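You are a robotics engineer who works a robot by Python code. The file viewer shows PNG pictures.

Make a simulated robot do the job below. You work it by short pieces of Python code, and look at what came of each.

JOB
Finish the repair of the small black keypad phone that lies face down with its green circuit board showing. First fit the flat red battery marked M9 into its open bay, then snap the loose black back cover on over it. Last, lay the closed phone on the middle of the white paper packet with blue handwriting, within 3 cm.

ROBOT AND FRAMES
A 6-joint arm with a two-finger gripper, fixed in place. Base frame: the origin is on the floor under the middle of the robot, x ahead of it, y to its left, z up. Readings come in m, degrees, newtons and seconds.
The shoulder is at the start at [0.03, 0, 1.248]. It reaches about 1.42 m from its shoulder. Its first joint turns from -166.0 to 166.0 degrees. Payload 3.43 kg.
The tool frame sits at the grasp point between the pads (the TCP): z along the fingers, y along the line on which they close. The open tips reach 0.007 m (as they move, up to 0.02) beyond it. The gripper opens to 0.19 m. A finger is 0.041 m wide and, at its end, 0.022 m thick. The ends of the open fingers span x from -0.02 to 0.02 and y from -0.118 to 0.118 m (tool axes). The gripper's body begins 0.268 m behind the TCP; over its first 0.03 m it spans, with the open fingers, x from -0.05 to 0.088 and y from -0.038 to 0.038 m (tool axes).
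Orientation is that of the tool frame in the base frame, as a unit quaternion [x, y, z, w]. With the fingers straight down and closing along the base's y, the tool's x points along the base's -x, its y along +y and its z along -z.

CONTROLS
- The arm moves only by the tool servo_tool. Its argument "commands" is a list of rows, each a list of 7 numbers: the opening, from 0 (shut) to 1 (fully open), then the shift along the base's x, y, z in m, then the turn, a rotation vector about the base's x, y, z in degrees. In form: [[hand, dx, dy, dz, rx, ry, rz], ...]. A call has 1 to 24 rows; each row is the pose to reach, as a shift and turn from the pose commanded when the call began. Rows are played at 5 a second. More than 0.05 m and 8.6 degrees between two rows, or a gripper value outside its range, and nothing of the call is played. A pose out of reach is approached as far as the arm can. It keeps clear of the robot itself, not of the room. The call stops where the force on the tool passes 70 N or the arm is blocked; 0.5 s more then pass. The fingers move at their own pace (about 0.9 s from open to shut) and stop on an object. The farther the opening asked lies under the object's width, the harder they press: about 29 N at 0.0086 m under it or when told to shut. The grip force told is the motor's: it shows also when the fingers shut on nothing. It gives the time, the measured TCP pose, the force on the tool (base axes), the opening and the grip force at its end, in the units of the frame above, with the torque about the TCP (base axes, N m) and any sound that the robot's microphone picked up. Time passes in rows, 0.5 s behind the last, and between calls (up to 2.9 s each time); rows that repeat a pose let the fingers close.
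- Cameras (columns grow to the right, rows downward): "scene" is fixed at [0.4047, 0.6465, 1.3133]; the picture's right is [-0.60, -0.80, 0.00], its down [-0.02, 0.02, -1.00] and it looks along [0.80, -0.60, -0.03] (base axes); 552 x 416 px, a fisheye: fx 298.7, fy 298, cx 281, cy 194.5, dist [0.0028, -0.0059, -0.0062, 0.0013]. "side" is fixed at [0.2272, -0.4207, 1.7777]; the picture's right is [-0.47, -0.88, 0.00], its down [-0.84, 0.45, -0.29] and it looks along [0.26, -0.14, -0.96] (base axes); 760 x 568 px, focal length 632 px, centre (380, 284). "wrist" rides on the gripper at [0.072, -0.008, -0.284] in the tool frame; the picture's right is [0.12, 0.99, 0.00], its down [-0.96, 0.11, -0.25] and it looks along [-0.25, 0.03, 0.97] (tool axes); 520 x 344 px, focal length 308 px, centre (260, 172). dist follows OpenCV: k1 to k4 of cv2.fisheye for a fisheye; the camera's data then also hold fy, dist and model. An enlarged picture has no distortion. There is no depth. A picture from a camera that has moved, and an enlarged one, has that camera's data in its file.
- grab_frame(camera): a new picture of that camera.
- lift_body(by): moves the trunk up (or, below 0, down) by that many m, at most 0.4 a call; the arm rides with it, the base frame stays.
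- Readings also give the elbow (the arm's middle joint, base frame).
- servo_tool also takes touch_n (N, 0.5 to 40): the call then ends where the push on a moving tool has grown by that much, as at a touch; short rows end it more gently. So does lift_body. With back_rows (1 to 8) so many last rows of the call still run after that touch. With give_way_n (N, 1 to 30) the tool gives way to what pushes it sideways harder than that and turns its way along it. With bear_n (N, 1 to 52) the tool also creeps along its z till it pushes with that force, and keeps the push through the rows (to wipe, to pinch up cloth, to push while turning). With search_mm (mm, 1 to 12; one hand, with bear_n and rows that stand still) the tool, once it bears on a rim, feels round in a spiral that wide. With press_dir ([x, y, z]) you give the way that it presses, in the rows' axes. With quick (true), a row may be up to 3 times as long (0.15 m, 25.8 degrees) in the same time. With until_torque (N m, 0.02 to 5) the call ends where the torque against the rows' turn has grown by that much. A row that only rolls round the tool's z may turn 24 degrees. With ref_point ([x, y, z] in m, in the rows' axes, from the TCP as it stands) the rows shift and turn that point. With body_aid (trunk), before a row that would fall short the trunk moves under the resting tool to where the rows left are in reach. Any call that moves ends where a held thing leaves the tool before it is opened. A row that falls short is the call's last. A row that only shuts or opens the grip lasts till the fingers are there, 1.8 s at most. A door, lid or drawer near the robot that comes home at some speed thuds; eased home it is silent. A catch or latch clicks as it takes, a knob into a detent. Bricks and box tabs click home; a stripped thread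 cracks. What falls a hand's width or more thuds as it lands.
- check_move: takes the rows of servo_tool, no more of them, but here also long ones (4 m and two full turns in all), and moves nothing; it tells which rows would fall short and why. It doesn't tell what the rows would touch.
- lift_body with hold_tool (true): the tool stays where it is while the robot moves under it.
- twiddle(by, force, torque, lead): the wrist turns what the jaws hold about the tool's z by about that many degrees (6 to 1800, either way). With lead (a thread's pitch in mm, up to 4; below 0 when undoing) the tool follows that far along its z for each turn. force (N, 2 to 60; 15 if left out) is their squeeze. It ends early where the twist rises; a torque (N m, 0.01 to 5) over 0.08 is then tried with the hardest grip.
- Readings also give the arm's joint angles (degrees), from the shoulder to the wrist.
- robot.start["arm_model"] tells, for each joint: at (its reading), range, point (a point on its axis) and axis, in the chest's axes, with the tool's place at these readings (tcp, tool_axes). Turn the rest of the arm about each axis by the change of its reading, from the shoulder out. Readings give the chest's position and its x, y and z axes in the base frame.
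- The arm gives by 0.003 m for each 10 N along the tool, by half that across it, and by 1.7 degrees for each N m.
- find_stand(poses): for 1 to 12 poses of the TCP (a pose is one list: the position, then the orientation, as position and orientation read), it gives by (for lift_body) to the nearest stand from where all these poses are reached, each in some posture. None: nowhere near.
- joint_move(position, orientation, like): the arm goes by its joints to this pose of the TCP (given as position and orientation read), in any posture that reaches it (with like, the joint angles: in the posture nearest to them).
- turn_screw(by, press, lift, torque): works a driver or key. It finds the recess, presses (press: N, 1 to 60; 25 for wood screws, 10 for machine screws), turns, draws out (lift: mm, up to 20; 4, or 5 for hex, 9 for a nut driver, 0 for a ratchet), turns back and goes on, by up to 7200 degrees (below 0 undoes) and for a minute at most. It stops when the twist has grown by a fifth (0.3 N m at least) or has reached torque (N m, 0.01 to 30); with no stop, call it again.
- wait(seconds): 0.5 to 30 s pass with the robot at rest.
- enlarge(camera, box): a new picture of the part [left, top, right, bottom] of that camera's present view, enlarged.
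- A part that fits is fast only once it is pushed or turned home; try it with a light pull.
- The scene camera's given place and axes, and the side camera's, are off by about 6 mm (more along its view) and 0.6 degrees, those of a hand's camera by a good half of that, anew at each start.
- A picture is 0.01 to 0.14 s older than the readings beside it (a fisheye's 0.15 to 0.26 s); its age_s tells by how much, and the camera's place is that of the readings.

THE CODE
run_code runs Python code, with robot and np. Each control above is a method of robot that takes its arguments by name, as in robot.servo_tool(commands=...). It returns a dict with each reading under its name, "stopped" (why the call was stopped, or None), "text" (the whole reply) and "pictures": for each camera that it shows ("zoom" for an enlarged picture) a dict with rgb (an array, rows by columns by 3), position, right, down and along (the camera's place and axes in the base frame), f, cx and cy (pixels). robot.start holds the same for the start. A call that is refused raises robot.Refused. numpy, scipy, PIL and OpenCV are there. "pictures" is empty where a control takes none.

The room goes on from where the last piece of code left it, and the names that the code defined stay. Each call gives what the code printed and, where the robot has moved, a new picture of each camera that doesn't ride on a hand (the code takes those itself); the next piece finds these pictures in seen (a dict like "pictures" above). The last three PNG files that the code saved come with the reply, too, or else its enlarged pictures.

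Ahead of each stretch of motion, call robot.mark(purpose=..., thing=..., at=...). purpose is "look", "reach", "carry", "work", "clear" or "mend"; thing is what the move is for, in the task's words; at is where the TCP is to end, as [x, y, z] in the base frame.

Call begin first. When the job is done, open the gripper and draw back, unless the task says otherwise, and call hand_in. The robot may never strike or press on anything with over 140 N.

Request:
begin()

```text
The code runs in /workdir/runs/start0.
time: 0.0
position: [0.7316, -0.2885, 1.0564]
orientation: [0.0, 1.0, 0.001, -0.001]
force: [0.0, -0.2, 0.6]
ft_torque: [0.01, -0.01, 0.02]
grip_width: 0.1899
grip_force: 0.0
joint angles: [22.4, 36.7, 0.0, 87.5, 0.0, 55.8, -22.4]
elbow: [0.3799, -0.1434, 1.6784]
trunk travel left (down, up): [-0.225, 0.215]
chest position: [0.001, 0.0006, 1.2461]
chest axes: [[1.0, -0.0004, -0.0009], [0.0004, 1.0, 0.0], [0.0009, 0.0, 1.0]]
at 0 s; pictures: scene, side
```

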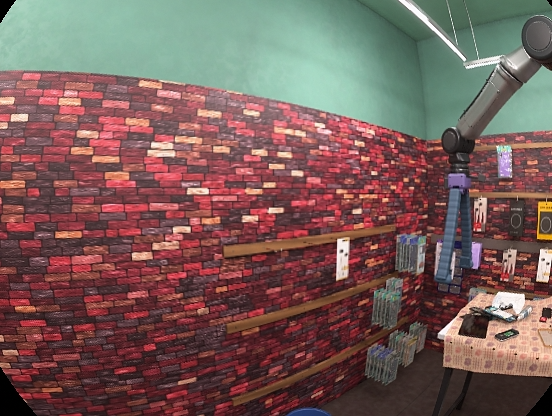

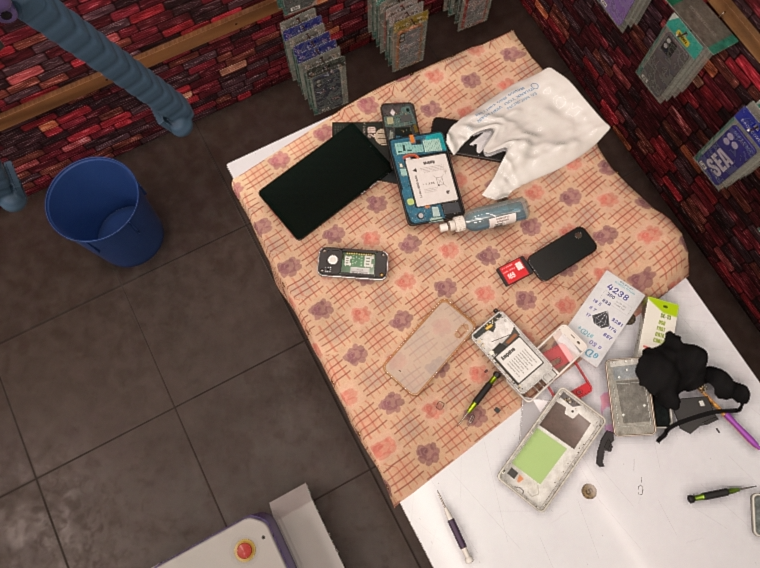

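```python
print(robot.start.keys())
for k,v in robot.start.items():
    if k!='pictures': print(k,v)
for k,p in robot.start['pictures'].items():
    print(k,{a:b for a,b in p.items() if a!='rgb'})
from PIL import Image
def sv(p,name,s=1):
    im=Image.fromarray(p['rgb'])
    if s!=1: im=im.resize((int(im.width*s),int(im.height*s)),Image.LANCZOS)
    im.save(name)
z1=robot.enlarge(camera='side',box=[300,220,410,302])['pictures']['zoom'];sv(z1,'z1.png')
z2=robot.enlarge(camera='side',box=[485,205,615,302])['pictures']['zoom'];sv(z2,'z2.png')
z3=robot.enlarge(camera='side',box=[520,255,690,382])['pictures']['zoom'];sv(z3,'z3.png')
for p in (z1,z2,z3): print({a:b for a,b in p.items() if a!='rgb'},p['rgb'].shape)
```

```text
dict_keys(['stopped', 'text', 'time', 'position', 'orientation', 'force', 'ft_torque', 'grip_width', 'grip_force', 'joint angles', 'elbow', 'trunk travel left (down, up)', 'chest position', 'chest axes', 'pictures', 'arm_model'])
stopped None
text time: 0.0
position: [0.7316, -0.2885, 1.0564]
orientation: [0.0, 1.0, 0.001, -0.001]
force: [0.0, -0.2, 0.6]
ft_torque: [0.01, -0.01, 0.02]
grip_width: 0.1899
grip_force: 0.0
joint angles: [22.4, 36.7, 0.0, 87.5, 0.0, 55.8, -22.4]
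elbow: [0.3799, -0.1434, 1.6784]
trunk travel left (down, up): [-0.225, 0.215]
chest position: [0.001, 0.0006, 1.2461]
chest axes: [[1.0, -0.0004, -0.0009], [0.0004, 1.0, 0.0], [0.0009, 0.0, 1.0]]
time 0.0
position [0.7316, -0.2885, 1.0564]
orientation [0.0, 1.0, 0.001, -0.001]
force [0.0, -0.2, 0.6]
ft_torque [0.01, -0.01, 0.02]
grip_width 0.1899
grip_force 0.0
joint angles [22.4, 36.7, 0.0, 87.5, 0.0, 55.8, -22.4]
elbow [0.3799, -0.1434, 1.6784]
trunk travel left (down, up) [-0.225, 0.215]
chest position [0.001, 0.0006, 1.2461]
chest axes [[1.0, -0.0004, -0.0009], [0.0004, 1.0, 0.0], [0.0009, 0.0, 1.0]]
arm_model {'at': [22.38, 36.7, 0.0, 87.52, 0.0, 55.78, -22.36], 'range': [[-164.0, 164.0], [-84.0, 118.0], [0.0, 0.0], [2.0, 147.0], [-164.0, 164.0], [-115.0, 115.0], [-172.0, 172.0]], 'point': [[0.029, 0.0, -0.1765], [0.0289, 0.0, 0.0015], [0.1232, -0.0389, 0.1387], [0.3768, -0.1433, 0.432], [0.5055, -0.1963, 0.3919], [0.7292, -0.2883, 0.2277], [0.7293, -0.2884, 0.1577]], 'axis': [[0.0009, 0.0, -1.0], [0.3807, 0.9247, 0.0003], [0.0, 0.0, 0.0], [0.3807, 0.9247, 0.0003], [0.7652, -0.3148, -0.5616], [0.3806, 0.9247, 0.0002], [0.0009, -0.0001, -1.0]], 'slides': [False, False, False, False, False, False, False], 'tcp': [0.7296, -0.2884, -0.1873], 'tool_axes': [[-1.0, 0.0002, -0.0009], [0.0002, 1.0, -0.0001], [0.0009, -0.0001, -1.0]]}
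scene {'position': array([0.4047, 0.6465, 1.3133]), 'right': array([-0.5976, -0.8018,  0.    ]), 'down': array([-0.0222,  0.0165, -0.9996]), 'along': array([ 0.8015, -0.5974, -0.0276]), 'f': 298.7, 'cx': 281.0, 'cy': 194.5, 'fy': 298.0, 'dist': array([ 0.0028, -0.0059, -0.0062,  0.0013]), 'model': 'fisheye', 'age_s': 0.224}
wrist {'position': array([ 0.6608, -0.298 ,  1.3409]), 'right': array([-1.185e-01,  9.930e-01,  2.000e-04]), 'down': array([0.9627, 0.1148, 0.2451]), 'along': array([ 0.2434,  0.0292, -0.9695]), 'f': 308.3, 'cx': 260.0, 'cy': 172.0, 'age_s': 0.108}
side {'position': array([ 0.2272, -0.4207,  1.7777]), 'right': array([-0.4693, -0.883 ,  0.    ]), 'down': array([-0.845 ,  0.4491, -0.2903]), 'along': array([ 0.2564, -0.1363, -0.9569]), 'f': 631.9, 'cx': 380.0, 'cy': 284.0, 'age_s': 0.107}
{'position': array([ 0.2272, -0.4207,  1.7777]), 'right': array([-0.4693, -0.883 ,  0.    ]), 'down': array([-0.845 ,  0.4491, -0.2903]), 'along': array([ 0.2564, -0.1363, -0.9569]), 'f': 4365.8, 'cx': 552.7, 'cy': 442.9, 'age_s': 0.107} (568, 760, 3)
{'position': array([ 0.2272, -0.4207,  1.7777]), 'right': array([-0.4693, -0.883 ,  0.    ]), 'down': array([-0.845 ,  0.4491, -0.2903]), 'along': array([ 0.2564, -0.1363, -0.9569]), 'f': 3694.1, 'cx': -613.8, 'cy': 462.3, 'age_s': 0.107} (568, 760, 3)
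{'position': array([ 0.2272, -0.4207,  1.7777]), 'right': array([-0.4693, -0.883 ,  0.    ]), 'down': array([-0.845 ,  0.4491, -0.2903]), 'along': array([ 0.2564, -0.1363, -0.9569]), 'f': 2824.9, 'cx': -625.9, 'cy': 129.8, 'age_s': 0.107} (568, 760, 3)
at 0 s; pictures: z1.png, z2.png, z3.png
```

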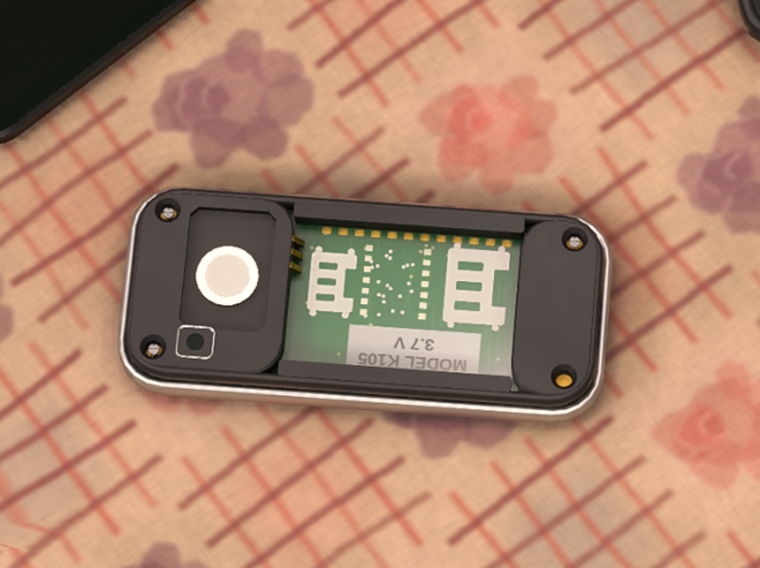

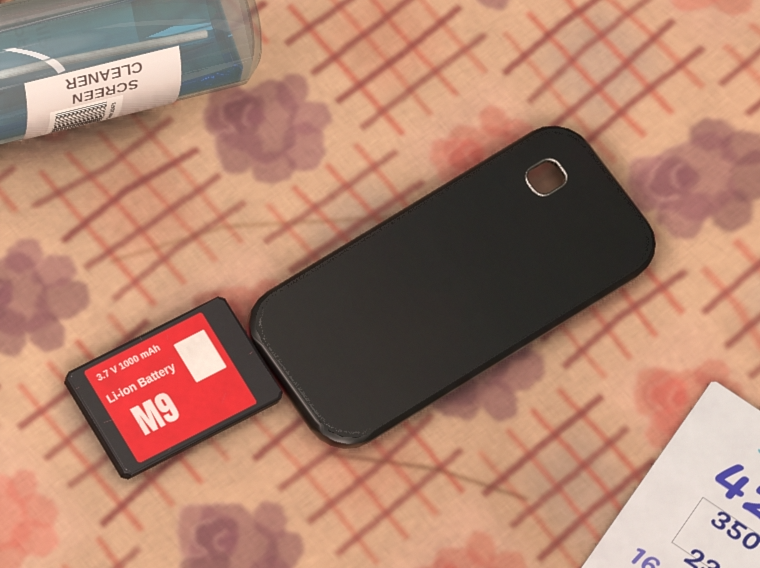

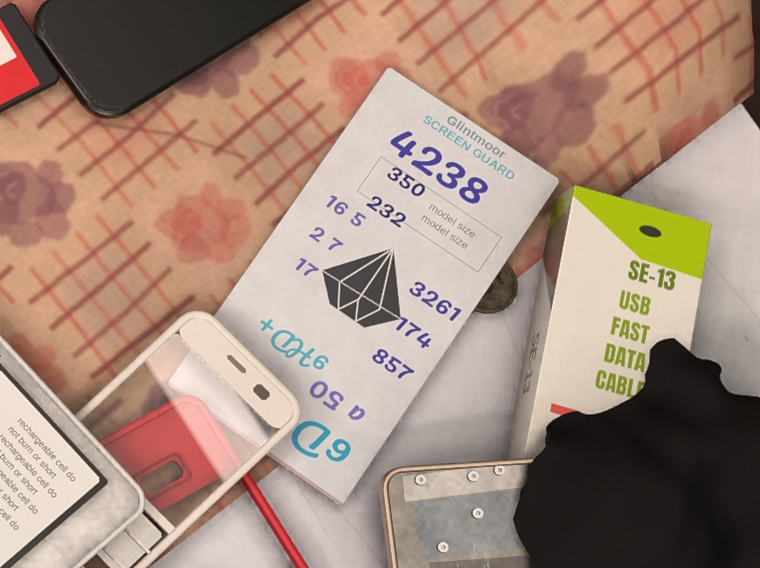

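```python
z4=robot.enlarge(camera='side',box=[488,247,544,289])['pictures']['zoom'];sv(z4,'z4.png')
z5=robot.enlarge(camera='scene',box=[440,280,552,365])['pictures']['zoom'];sv(z5,'z5.png')
w0=robot.grab_frame(camera='wrist')['pictures']['wrist'];sv(w0,'w0.png',2)
print({a:b for a,b in z5.items() if a!='rgb'},z5['rgb'].shape)
```

```text
{'position': array([0.4047, 0.6465, 1.3133]), 'right': array([-0.5976, -0.8018,  0.    ]), 'down': array([-0.0222,  0.0165, -0.9996]), 'along': array([ 0.8015, -0.5974, -0.0276]), 'f': 553.0, 'cx': -336.8, 'cy': -95.1, 'age_s': 0.224} (552, 552, 3)
at 0 s; pictures: z4.png, z5.png, w0.png
```

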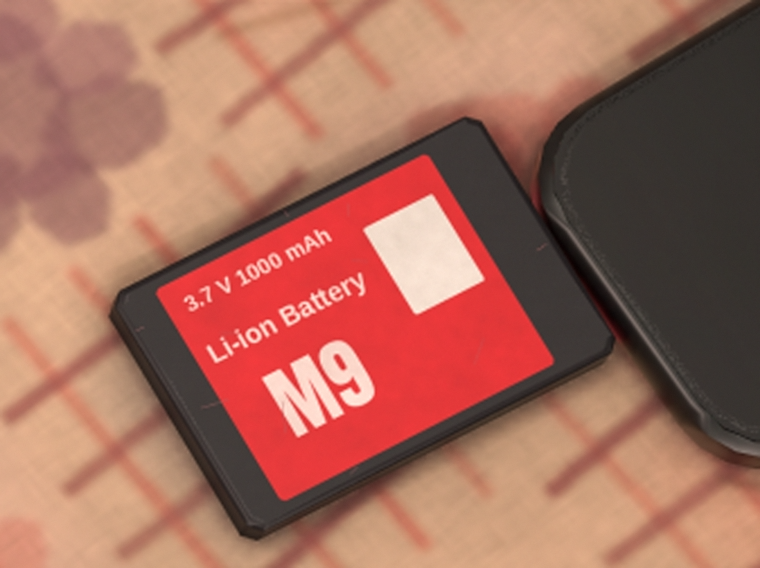

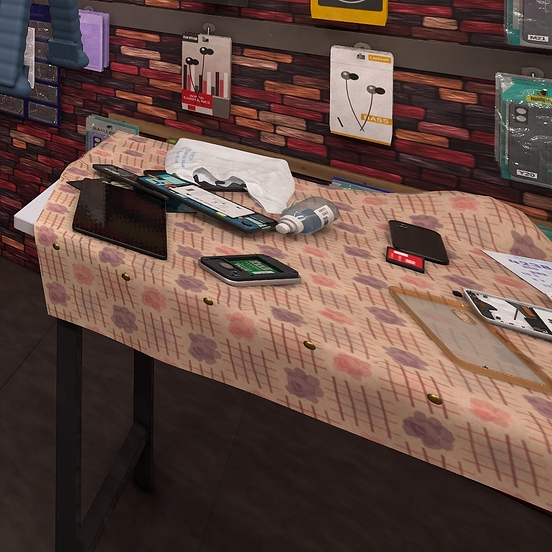

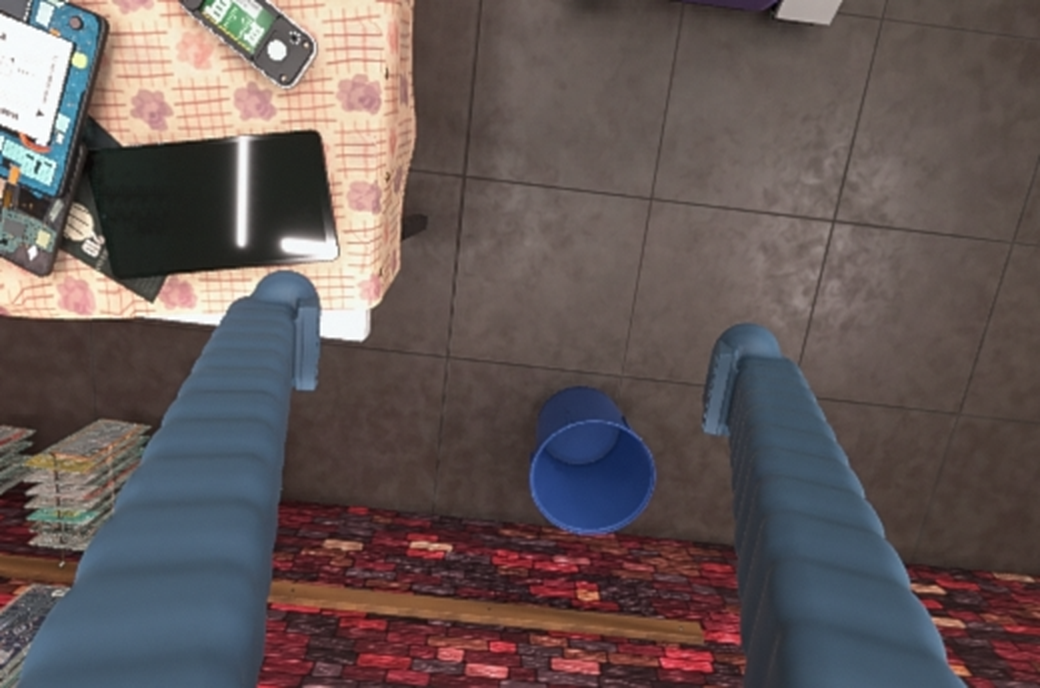

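```python
z6=robot.enlarge(camera='scene',box=[494,324,524,346])['pictures']['zoom'];sv(z6,'z6.png')
z7=robot.enlarge(camera='scene',box=[530,302,552,330])['pictures']['zoom'];sv(z7,'z7.png')
z8=robot.enlarge(camera='wrist',box=[80,0,170,60])['pictures']['zoom'];sv(z8,'z8.png')
for p in (z6,z7,z8): print({a:b for a,b in p.items() if a!='rgb'},p['rgb'].shape)
```

```text
{'position': array([0.4047, 0.6465, 1.3133]), 'right': array([-0.5976, -0.8018,  0.    ]), 'down': array([-0.0222,  0.0165, -0.9996]), 'along': array([ 0.8015, -0.5974, -0.0276]), 'f': 1983.2, 'cx': -1879.5, 'cy': -1056.4, 'age_s': 0.224} (552, 552, 3)
{'position': array([0.4047, 0.6465, 1.3133]), 'right': array([-0.5976, -0.8018,  0.    ]), 'down': array([-0.0222,  0.0165, -0.9996]), 'along': array([ 0.8015, -0.5974, -0.0276]), 'f': 1954.9, 'cx': -2320.0, 'cy': -946.1, 'age_s': 0.224} (552, 552, 3)
{'position': array([ 0.6608, -0.298 ,  1.3409]), 'right': array([-1.185e-01,  9.930e-01,  2.000e-04]), 'down': array([0.9627, 0.1148, 0.2451]), 'along': array([ 0.2434,  0.0292, -0.9695]), 'f': 1767.5, 'cx': 1034.0, 'cy': 986.1, 'age_s': 0.108} (344, 520, 3)
at 0 s; pictures: z6.png, z7.png, z8.png
```

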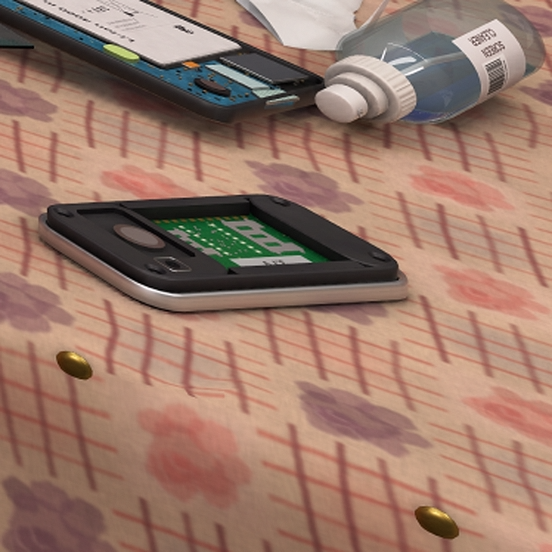

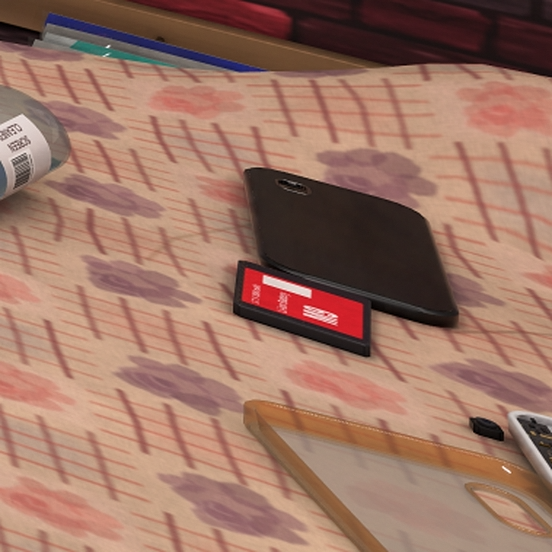

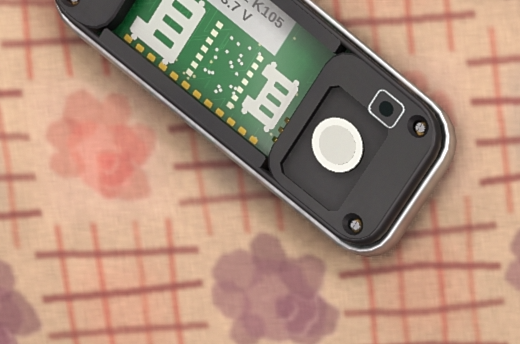

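```python
from scipy.spatial.transform import Rotation as R
np.set_printoptions(precision=4,suppress=True)
def ray(p,u,v):
    d=p['along']+p['right']*(u-p['cx'])/p['f']+p['down']*(v-p['cy'])/p['f']
    return np.array(p['position']),d/np.linalg.norm(d)
def tri(*obs):
    A=np.zeros((3,3));b=np.zeros(3);rs=[ray(*o) for o in obs]
    for o,d in rs:
        M=np.eye(3)-np.outer(d,d);A+=M;b+=M@o
    x=np.linalg.solve(A,b)
    return x,[round(float(np.linalg.norm(np.cross(x-o,d))),4) for o,d in rs]
def onz(p,u,v,z):
    o,d=ray(p,u,v);return o+d*(z-o[2])/d[2]
def proj(p,X):
    r=np.array(X)-p['position'];w=r@p['along']
    return np.array([p['cx']+p['f']*(r@p['right'])/w,p['cy']+p['f']*(r@p['down'])/w])
print('screw TL',tri((z1,167,212),(z8,355,225),(z6,62,211)))
print('screw BL',tri((z1,153,349),(z8,419,127),(z6,155,265)))
print('screw TL',tri((z1,167,212),(z8,355,225)))
print('screw BL',tri((z1,153,349),(z8,419,127)))
print('spk',tri((z1,227,275),(z8,337,145),(z6,139,236)))
print('spk',tri((z1,227,275),(z8,337,145)))
print('spk',tri((z1,227,275),(z6,139,236)))
print('BR',tri((z1,564,379),(z6,384,257)))
print('batt label',tri((z4,157,289),(z7,241,299)),tri((z4,283,500),(z7,363,338)),tri((z4,428,154),(z7,246,268)),tri((z4,554,362),(z7,364,304)))
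print('hole',tri((z2,546,177),(z7,292,185)))
```

```text
screw TL (array([ 0.5888, -0.5132,  0.7541]), [0.0107, 0.0052, 0.0138])
screw BL (array([ 0.5584, -0.4942,  0.7553]), [0.0104, 0.0054, 0.0136])
screw TL (array([ 0.5938, -0.5094,  0.7721]), [0.0012, 0.0012])
screw BL (array([ 0.5642, -0.4911,  0.7714]), [0.0017, 0.0017])
spk (array([ 0.5668, -0.5191,  0.7534]), [0.0113, 0.0053, 0.0142])
spk (array([ 0.5723, -0.5151,  0.7724]), [0.0013, 0.0013])
spk (array([ 0.5643, -0.5146,  0.7555]), [0.0123, 0.0123])
BR (array([ 0.5015, -0.5751,  0.756 ]), [0.0122, 0.0122])
batt label (array([ 0.4201, -0.7605,  0.7455]), [0.0119, 0.0119]) (array([ 0.3886, -0.7599,  0.7457]), [0.0119, 0.0119]) (array([ 0.4194, -0.8009,  0.744 ]), [0.0121, 0.0121]) (array([ 0.3881, -0.8001,  0.7446]), [0.0121, 0.0121])
hole (array([ 0.4072, -0.9128,  0.7469]), [0.0121, 0.0121])
at 0 s; pictures: none, as the robot has not moved
```

```python
f1=robot.enlarge(camera='wrist',box=[100,120,200,210])['pictures']['zoom'];sv(f1,'f1.png',1.5)
f2=robot.enlarge(camera='scene',box=[425,235,485,295])['pictures']['zoom'];sv(f2,'f2.png',1.5)
f3=robot.enlarge(camera='side',box=[0,60,220,225])['pictures']['zoom'];sv(f3,'f3.png')
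for p in (f1,f2,f3): print({a:b for a,b in p.items() if a!='rgb'},p['rgb'].shape)
for z in (0.755,0.77):
    print(z)
    B=[onz(z4,*q,z-0.008) for q in [(108,297),(474,112),(620,350),(245,540)]]
    print(np.array(B),[np.linalg.norm(B[i]-B[i-1]) for i in range(4)])
    B=[onz(z1,*q,z) for q in [(294,222),(524,235),(512,378),(281,361)]]
    print(np.array(B),[np.linalg.norm(B[i]-B[i-1]) for i in range(4)])
```

```text
{'position': array([ 0.6608, -0.298 ,  1.3409]), 'right': array([-0.1185,  0.993 ,  0.0002]), 'down': array([0.9627, 0.1148, 0.2451]), 'along': array([ 0.2434,  0.0292, -0.9695]), 'f': 1178.3, 'cx': 680.4, 'cy': 198.8, 'age_s': 0.108} (344, 520, 3)
{'position': array([0.4047, 0.6465, 1.3133]), 'right': array([-0.5976, -0.8018,  0.    ]), 'down': array([-0.0222,  0.0165, -0.9996]), 'along': array([ 0.8015, -0.5974, -0.0276]), 'f': 1671.9, 'cx': -880.9, 'cy': -201.9, 'age_s': 0.224} (552, 552, 3)
{'position': array([ 0.2272, -0.4207,  1.7777]), 'right': array([-0.4693, -0.883 ,  0.    ]), 'down': array([-0.845 ,  0.4491, -0.2903]), 'along': array([ 0.2564, -0.1363, -0.9569]), 'f': 2175.2, 'cx': 1308.1, 'cy': 771.1, 'age_s': 0.107} (568, 760, 3)
0.755
[[ 0.4338 -0.7559  0.747 ]
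 [ 0.4332 -0.81    0.747 ]
 [ 0.3973 -0.8095  0.747 ]
 [ 0.3981 -0.7545  0.747 ]] [np.float64(0.03574481008082383), np.float64(0.054158231158726866), np.float64(0.035921292351334684), np.float64(0.05504263349197204)]
[[ 0.5821 -0.5365  0.755 ]
 [ 0.5522 -0.5854  0.755 ]
 [ 0.5207 -0.5654  0.755 ]
 [ 0.5512 -0.5172  0.755 ]] [np.float64(0.03641204830804796), np.float64(0.05728976137328245), np.float64(0.03739851745960781), np.float64(0.05705267685317162)]
0.77
[[ 0.4308 -0.751   0.762 ]
 [ 0.4302 -0.8044  0.762 ]
 [ 0.3948 -0.8039  0.762 ]
 [ 0.3956 -0.7496  0.762 ]] [np.float64(0.03522460812951662), np.float64(0.05337005470837191), np.float64(0.03539852201537856), np.float64(0.054241586143199676)]
[[ 0.5769 -0.5348  0.77  ]
 [ 0.5475 -0.583   0.77  ]
 [ 0.5164 -0.5632  0.77  ]
 [ 0.5465 -0.5158  0.77  ]] [np.float64(0.035877990691326876), np.float64(0.056449489132547985), np.float64(0.03684999124283434), np.float64(0.056215881944794134)]
at 0 s; pictures: f1.png, f2.png, f3.png
```

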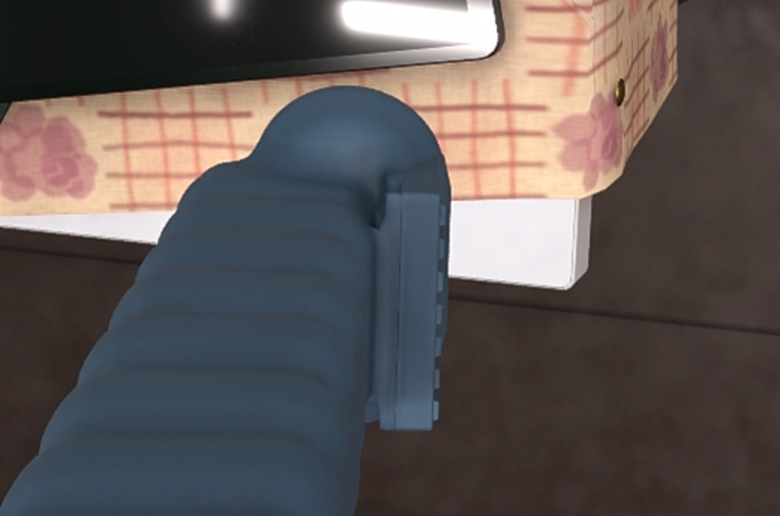

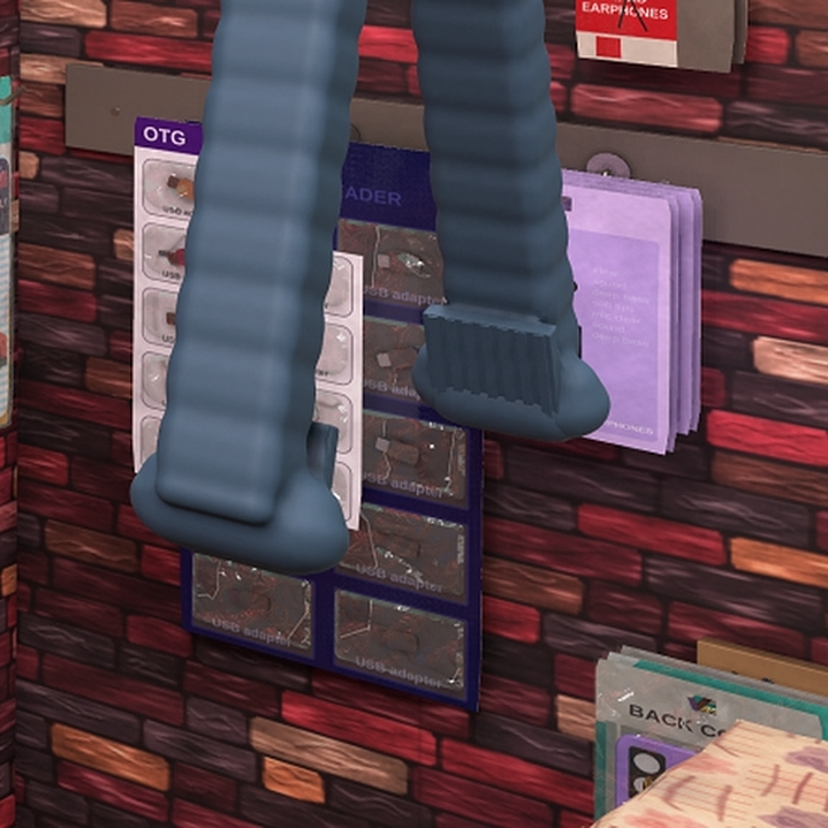

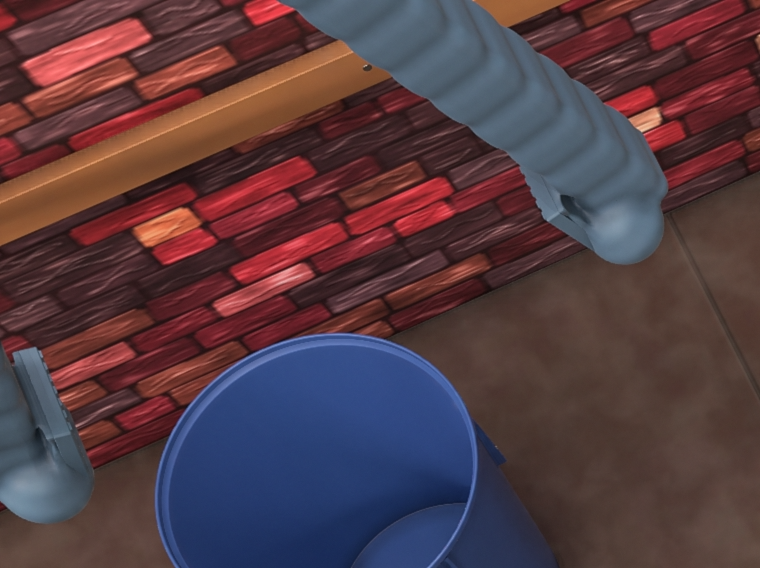

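```python
R0=R.from_quat([0,1,0,0])
def Ryaw(psi): return R.from_euler('z',psi,degrees=True)*R0
state={'r':robot.start}
cmd={'p':np.array(robot.start['position']),'R':R.from_quat(robot.start['orientation']),'g':1.0}
def show(r):
    Rm=R.from_quat(r['orientation']);e=(Rm*R0.inv()).as_euler('ZYX',degrees=True)
    print('pos',r['position'],'ypr',e.round(2),'F',r['force'],'T',r['ft_torque'],'w',r['grip_width'],'gf',r['grip_force'],'stopped',r['stopped'])
def rows_path(pts,Rt,g=None,n=None,vmax=0.042,wmax=7.5,gfrac=1.0,rfrac=1.0):
    # smooth path through way points (absolute), from the commanded pose
    P=np.array([cmd['p']]+[np.array(q,float) for q in pts])
    if len(P)>2:
        from math import comb
        t=np.linspace(0,1,400)[:,None];m=len(P)-1
        C=sum(comb(m,i)*t**i*(1-t)**(m-i)*P[i] for i in range(m+1))
    else: C=P[0]+np.linspace(0,1,400)[:,None]*(P[1]-P[0])
    s=np.r_[0,np.cumsum(np.linalg.norm(np.diff(C,axis=0),axis=1))];L=s[-1]
    rv=(Rt*cmd['R'].inv()).as_rotvec(degrees=True);A=np.linalg.norm(rv)
    if g is None: g=cmd['g']
    def prof(n):
        v=np.minimum(1,np.minimum(np.arange(1,n+1),np.arange(n,0,-1))/3.0);return np.cumsum(v)/v.sum()
    if n is None:
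        n=2
        while True:
            d=np.diff(np.r_[0,prof(n)]).max()
            if d*L<=vmax and d*A/rfrac<=wmax: break
            n+=1
    rows=[]
    for u in prof(n):
        p=np.array([np.interp(u*L,s,C[:,k]) for k in range(3)]) if L>1e-9 else P[0]
        gg=cmd['g']+(g-cmd['g'])*min(1,u/gfrac)
        rows.append([float(gg),*map(float,p-P[0]),*map(float,rv*min(1,u/rfrac))])
    return rows,P[-1],g
def go(pts,Rt=None,g=None,n=None,vmax=0.042,wmax=7.5,gfrac=1.0,rfrac=1.0,hold=0,**kw):
    if Rt is None: Rt=cmd['R']
    if np.ndim(pts)==1: pts=[pts]
    rows,pe,g=rows_path(pts,Rt,g,n,vmax,wmax,gfrac,rfrac)
    rows+= [rows[-1]]*hold
    assert len(rows)<=24,len(rows)
    r=robot.servo_tool(commands=rows,**kw)
    state['r']=r
    if r['stopped']: cmd['p']=np.array(r['position']);cmd['R']=R.from_quat(r['orientation'])
    else: cmd['p']=pe;cmd['R']=Rt
    cmd['g']=g
    show(r);return r
def wrist(name=None,s=2):
    p=robot.grab_frame(camera='wrist')['pictures']['wrist']
    if name: sv(p,name,s)
    return p
def zoom(cam,box,name=None,s=1):
    p=robot.enlarge(camera=cam,box=[int(round(b)) for b in box])['pictures']['zoom']
    if name: sv(p,name,s)
    return p
rows,_,_=rows_path([[0.545,-0.575,0.90]],Ryaw(-52),0.55)
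print(len(rows),robot.check_move(commands=rows)['text'])
robot.mark(purpose='reach',thing='red battery M9',at=[0.415,-0.782,0.77])
r=go([0.545,-0.575,0.90],Ryaw(-52),0.55)
print(r['text']);print(r['pictures'].keys())
w1=wrist('w1.png')
```

```text
11 every row is in reach
pos [0.5442, -0.5752, 0.9016] ypr [-52.05  -0.31  -0.11] F [0.3, 0.8, -0.1] T [0.0, 0.01, -0.05] w 0.1039 gf 0.1 stopped None
time: 3.7
position: [0.5442, -0.5752, 0.9016]
orientation: [0.439, 0.899, -0.002, 0.002]
force: [0.3, 0.8, -0.1]
ft_torque: [0.0, 0.01, -0.05]
grip_width: 0.1039
grip_force: 0.1
joint angles: [48.2, 46.7, 0.0, 90.9, -0.1, 42.1, 4.0]
elbow: [0.3259, -0.3327, 1.6052]
joints allow a turn about the tool's z of: [160.0, -170.0]
trunk travel left (down, up): [-0.225, 0.215]
chest position: [0.0008, 0.0005, 1.2461]
chest axes: [[1.0, -0.0003, -0.0008], [0.0003, 1.0, 0.0002], [0.0008, -0.0002, 1.0]]
dict_keys([])
at 4 s; pictures: scene, side, w1.png
```

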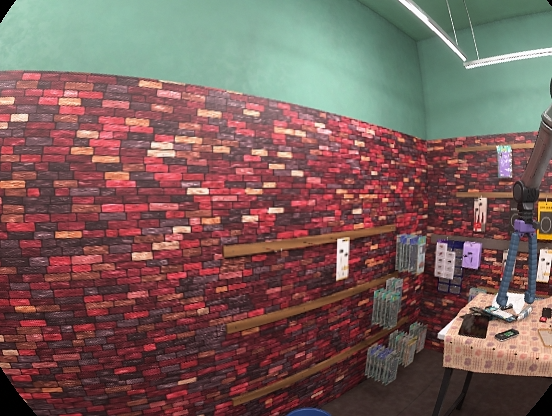

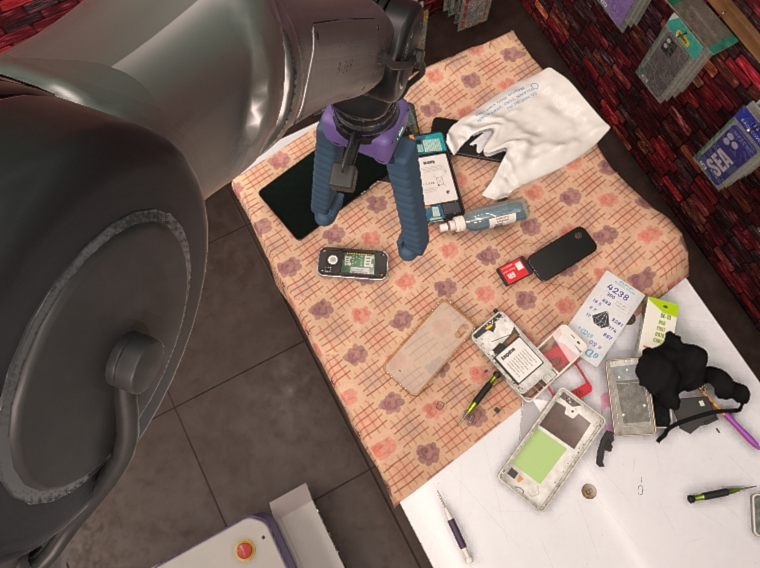

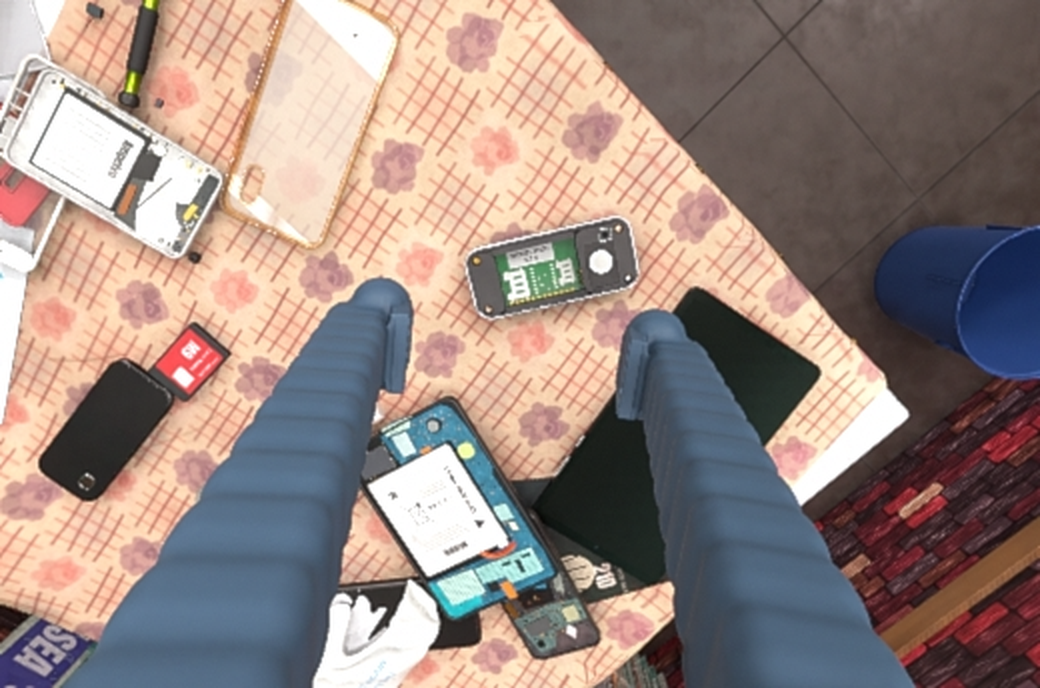

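```python
a1=zoom('wrist',[228,100,324,164],'a1.png',2)
a2=zoom('wrist',[55,152,142,210],'a2.png',2)
a3=zoom('wrist',[0,168,130,254],'a3.png',2)
for p in (w1,a1,a2,a3): print({a:b for a,b in p.items() if a!='rgb'},p['rgb'].shape)
```

```text
{'position': array([ 0.4931, -0.5239,  1.1849]), 'right': array([ 0.7101,  0.7041, -0.0011]), 'down': array([ 0.6817, -0.6873,  0.2506]), 'along': array([ 0.1756, -0.1787, -0.9681]), 'f': 308.3, 'cx': 260.0, 'cy': 172.0, 'age_s': 0.102} (344, 520, 3)
{'position': array([ 0.4931, -0.5239,  1.1849]), 'right': array([ 0.7101,  0.7041, -0.0011]), 'down': array([ 0.6817, -0.6873,  0.2506]), 'along': array([ 0.1756, -0.1787, -0.9681]), 'f': 1657.0, 'cx': 174.0, 'cy': 387.0, 'age_s': 0.102} (344, 520, 3)
{'position': array([ 0.4931, -0.5239,  1.1849]), 'right': array([ 0.7101,  0.7041, -0.0011]), 'down': array([ 0.6817, -0.6873,  0.2506]), 'along': array([ 0.1756, -0.1787, -0.9681]), 'f': 1828.5, 'cx': 1217.9, 'cy': 118.6, 'age_s': 0.102} (344, 520, 3)
{'position': array([ 0.4931, -0.5239,  1.1849]), 'right': array([ 0.7101,  0.7041, -0.0011]), 'down': array([ 0.6817, -0.6873,  0.2506]), 'along': array([ 0.1756, -0.1787, -0.9681]), 'f': 1233.2, 'cx': 1040.0, 'cy': 16.0, 'age_s': 0.102} (344, 520, 3)
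at 4 s; pictures: a1.png, a2.png, a3.png
```

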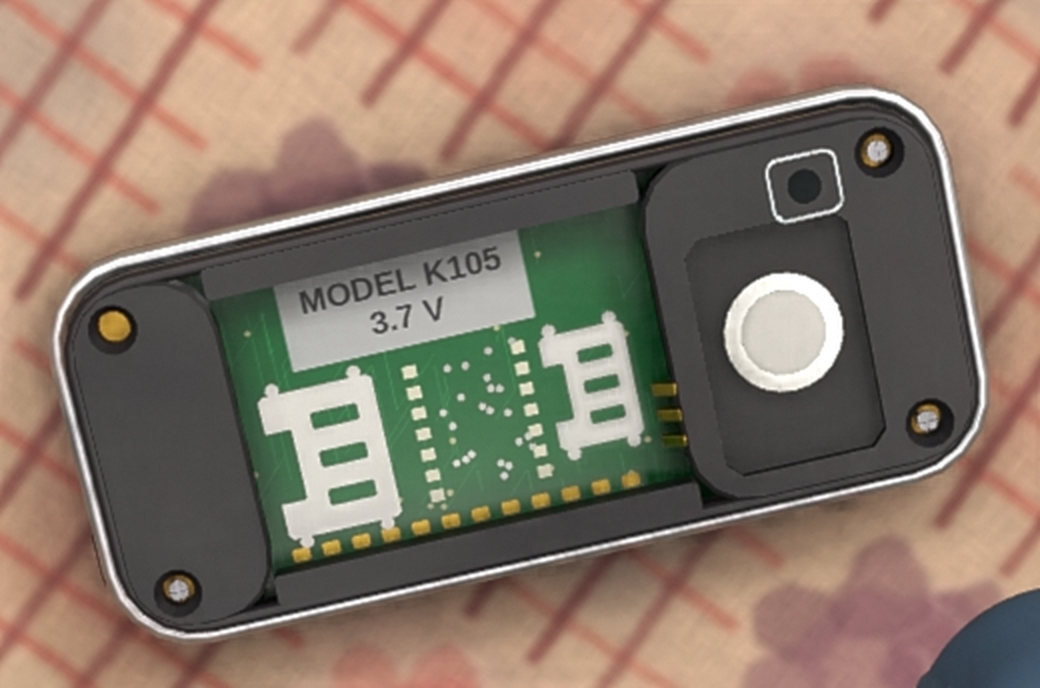

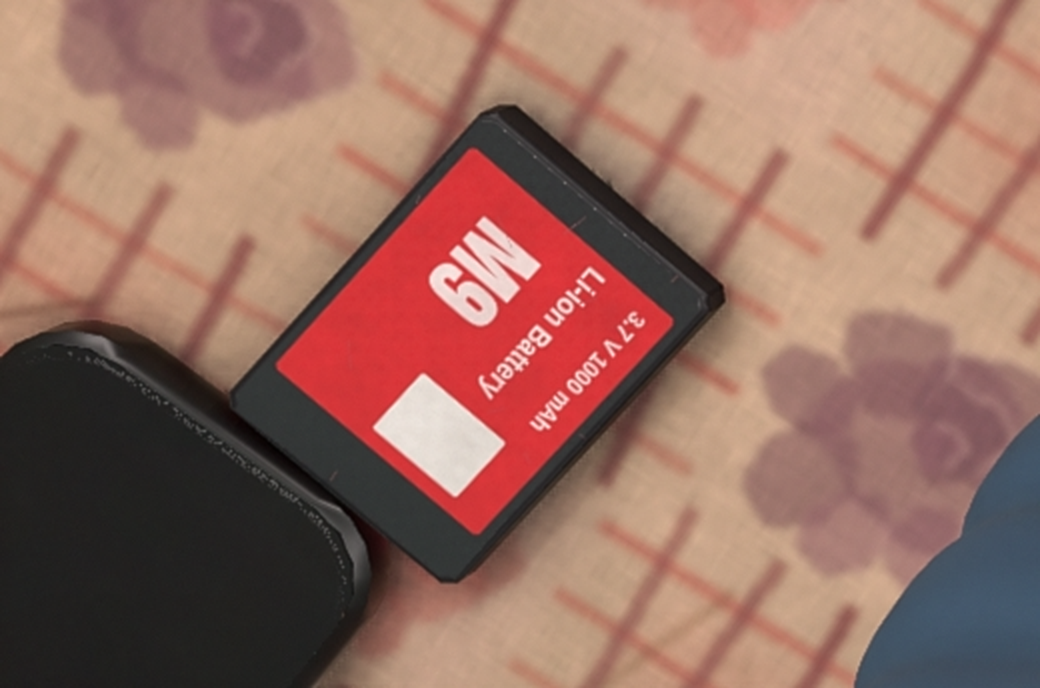

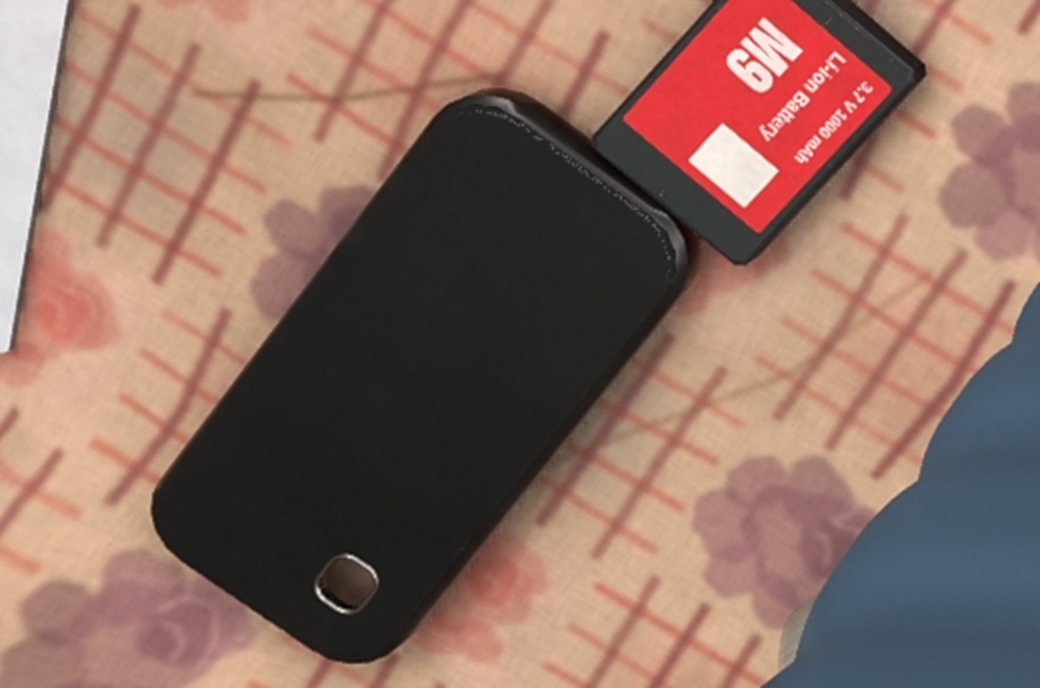

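```python
print('screw TL',tri((z8,355,225),(a1,927/2,419/2)),tri((z1,167,212),(a1,927/2,419/2)))
print('screw BL',tri((z8,419,127),(a1,876/2,150/2)),tri((z1,153,349),(a1,876/2,150/2)))
print('spk',tri((z8,337,145),(a1,784/2,332/2)))
for q4,q2 in [((157,289),(676,320)),((283,500),(473,145)),((428,154),(478,538)),((554,362),(274,366))]:
    print(tri((z4,*q4),(a2,q2[0]/2,q2[1]/2)))
for z in (0.755,0.76,0.765):
    B=np.array([onz(a2,q[0]/2,q[1]/2,z) for q in [(676,320),(473,145),(274,366),(478,538)]]);print(B,B.mean(0))
```

```text
screw TL (array([ 0.5917, -0.5166,  0.7544]), [0.0007, 0.0007]) (array([ 0.5912, -0.5125,  0.7683]), [0.005, 0.005])
screw BL (array([ 0.5616, -0.4977,  0.755 ]), [0.0008, 0.0008]) (array([ 0.5625, -0.4939,  0.7647]), [0.0049, 0.0049])
spk (array([ 0.5699, -0.522 ,  0.7563]), [0.0007, 0.0007])
(array([ 0.4277, -0.7551,  0.7677]), [0.0, 0.0])
(array([ 0.3973, -0.7553,  0.7664]), [0.0003, 0.0003])
(array([ 0.4274, -0.7949,  0.7658]), [0.0, 0.0])
(array([ 0.3968, -0.7944,  0.7658]), [0.0001, 0.0001])
[[ 0.4258 -0.7622  0.755 ]
 [ 0.3948 -0.762   0.755 ]
 [ 0.3944 -0.8016  0.755 ]
 [ 0.4257 -0.8018  0.755 ]] [ 0.4101 -0.7819  0.755 ]
[[ 0.4265 -0.7594  0.76  ]
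 [ 0.3959 -0.7592  0.76  ]
 [ 0.3955 -0.7983  0.76  ]
 [ 0.4265 -0.7986  0.76  ]] [ 0.4111 -0.7789  0.76  ]
[[ 0.4273 -0.7566  0.765 ]
 [ 0.3971 -0.7564  0.765 ]
 [ 0.3967 -0.7951  0.765 ]
 [ 0.4273 -0.7954  0.765 ]] [ 0.4121 -0.7759  0.765 ]
at 4 s; pictures: none, as the robot has not moved
```

```python
r=go([[0.44,-0.74,0.885],[0.410,-0.783,0.815]],Ryaw(-90),0.32)
w2=wrist('w2.png')
b1=zoom('wrist',[190,115,330,208],'b1.png',2)
print({a:b for a,b in w2.items() if a!='rgb'})
```

```text
pos [0.4086, -0.7833, 0.8165] ypr [-90.    -0.16  -0.16] F [-0.9, 0.6, -0.7] T [-0.01, -0.04, 0.02] w 0.0614 gf 0.1 stopped None
{'position': array([ 0.4017, -0.7123,  1.1009]), 'right': array([ 0.993 ,  0.1182, -0.0038]), 'down': array([ 0.1154, -0.9618,  0.2482]), 'along': array([ 0.0257, -0.2469, -0.9687]), 'f': 308.3, 'cx': 260.0, 'cy': 172.0, 'age_s': 0.095}
at 6 s; pictures: scene, side, w2.png, b1.png
```

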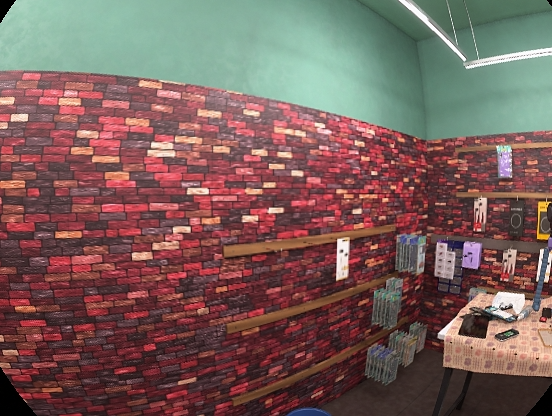

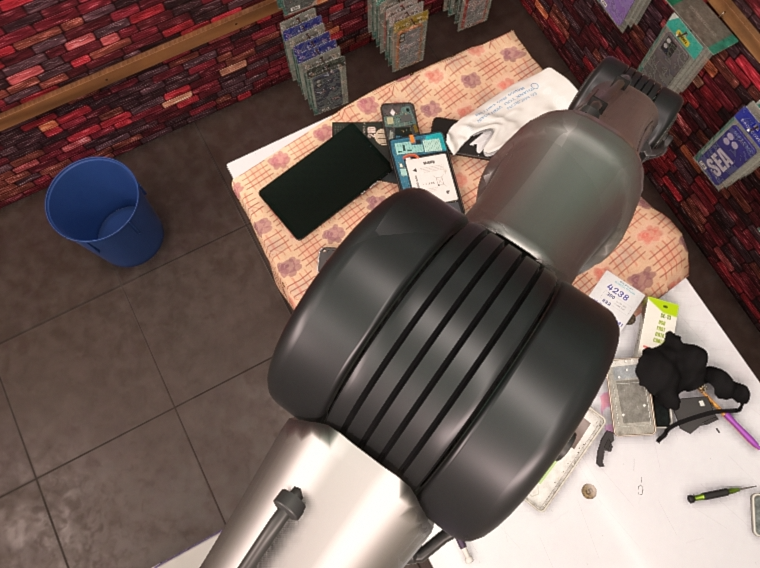

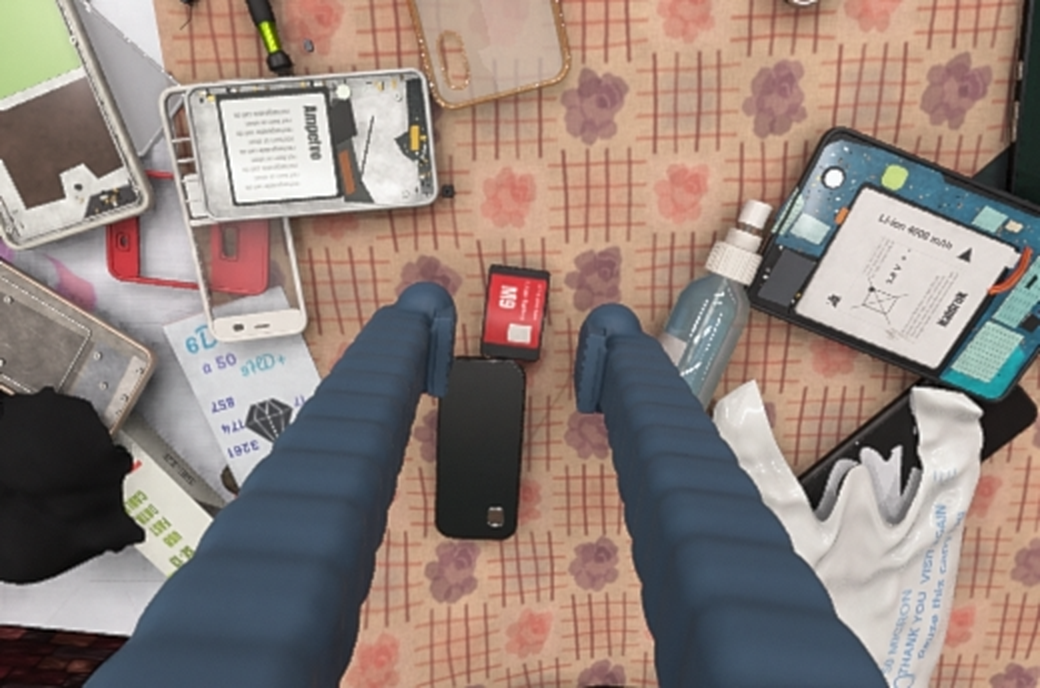

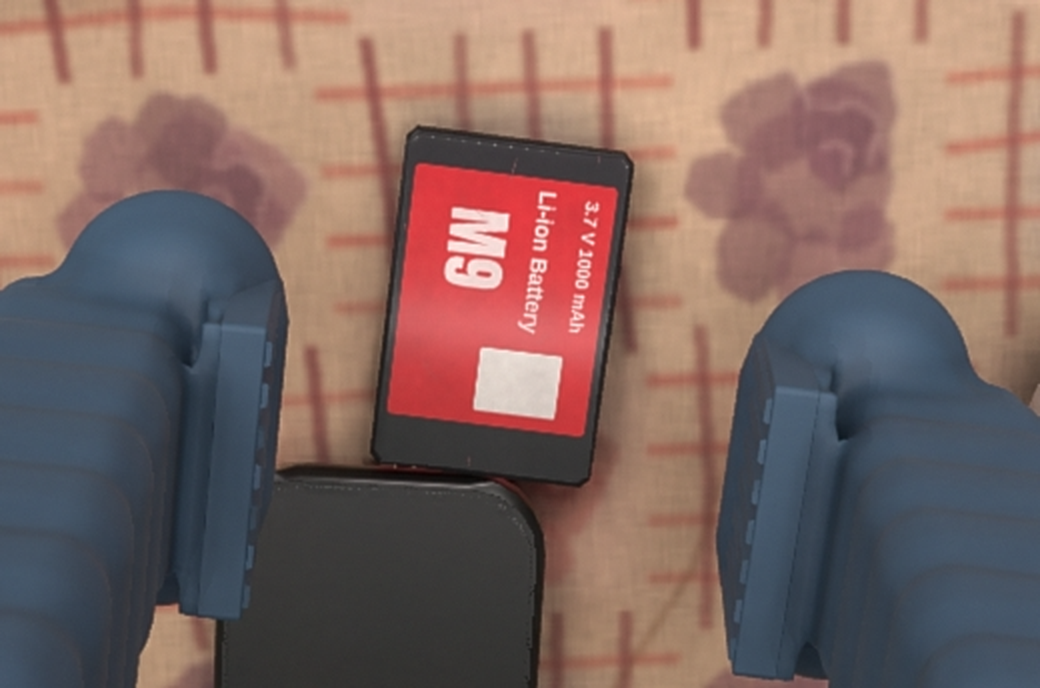

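```python
import cv2
from scipy.optimize import least_squares
cal={'x':np.zeros(6)}   # rot vec (rad, camera axes), shift (m, camera axes)
def corr(p,x=None):
    if x is None: x=cal['x']
    M=np.stack([p['right'],p['down'],p['along']],1)
    U,_,Vt=np.linalg.svd(M);M=U@Vt
    M2=M@R.from_rotvec(x[:3]).as_matrix()
    q=dict(p);q['right'],q['down'],q['along']=M2.T;q['position']=np.array(p['position'])+M@x[3:]
    return q
def ortho(p,c,size,res,z,ang=0,interp=cv2.INTER_CUBIC):
    # image right = direction ang, image up = ang+90
    nx,ny=int(size[0]/res),int(size[1]/res)
    a=np.radians(ang);ex=np.array([np.cos(a),np.sin(a),0]);ey=np.array([-np.sin(a),np.cos(a),0])
    u,v=np.meshgrid((np.arange(nx)+.5-nx/2)*res,-(np.arange(ny)+.5-ny/2)*res)
    X=np.array([c[0],c[1],z])+u[...,None]*ex+v[...,None]*ey
    r=X-p['position'];w=r@p['along']
    mu=p['cx']+p['f']*(r@p['right'])/w-.5;mv=p['cy']+p['f']*(r@p['down'])/w-.5
    return cv2.remap(p['rgb'],mu.astype('f4'),mv.astype('f4'),interp),X
ims=[ortho(p,(0.5,-0.68),(0.5,0.6),0.001,0.745)[0] for p in (w0,w1,w2)]
Image.fromarray(np.hstack(ims)).save('o.png')
c2=zoom('wrist',[170,172,310,276],'c2.png',2)
```

```text
at 6 s; pictures: o.png, c2.png
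```

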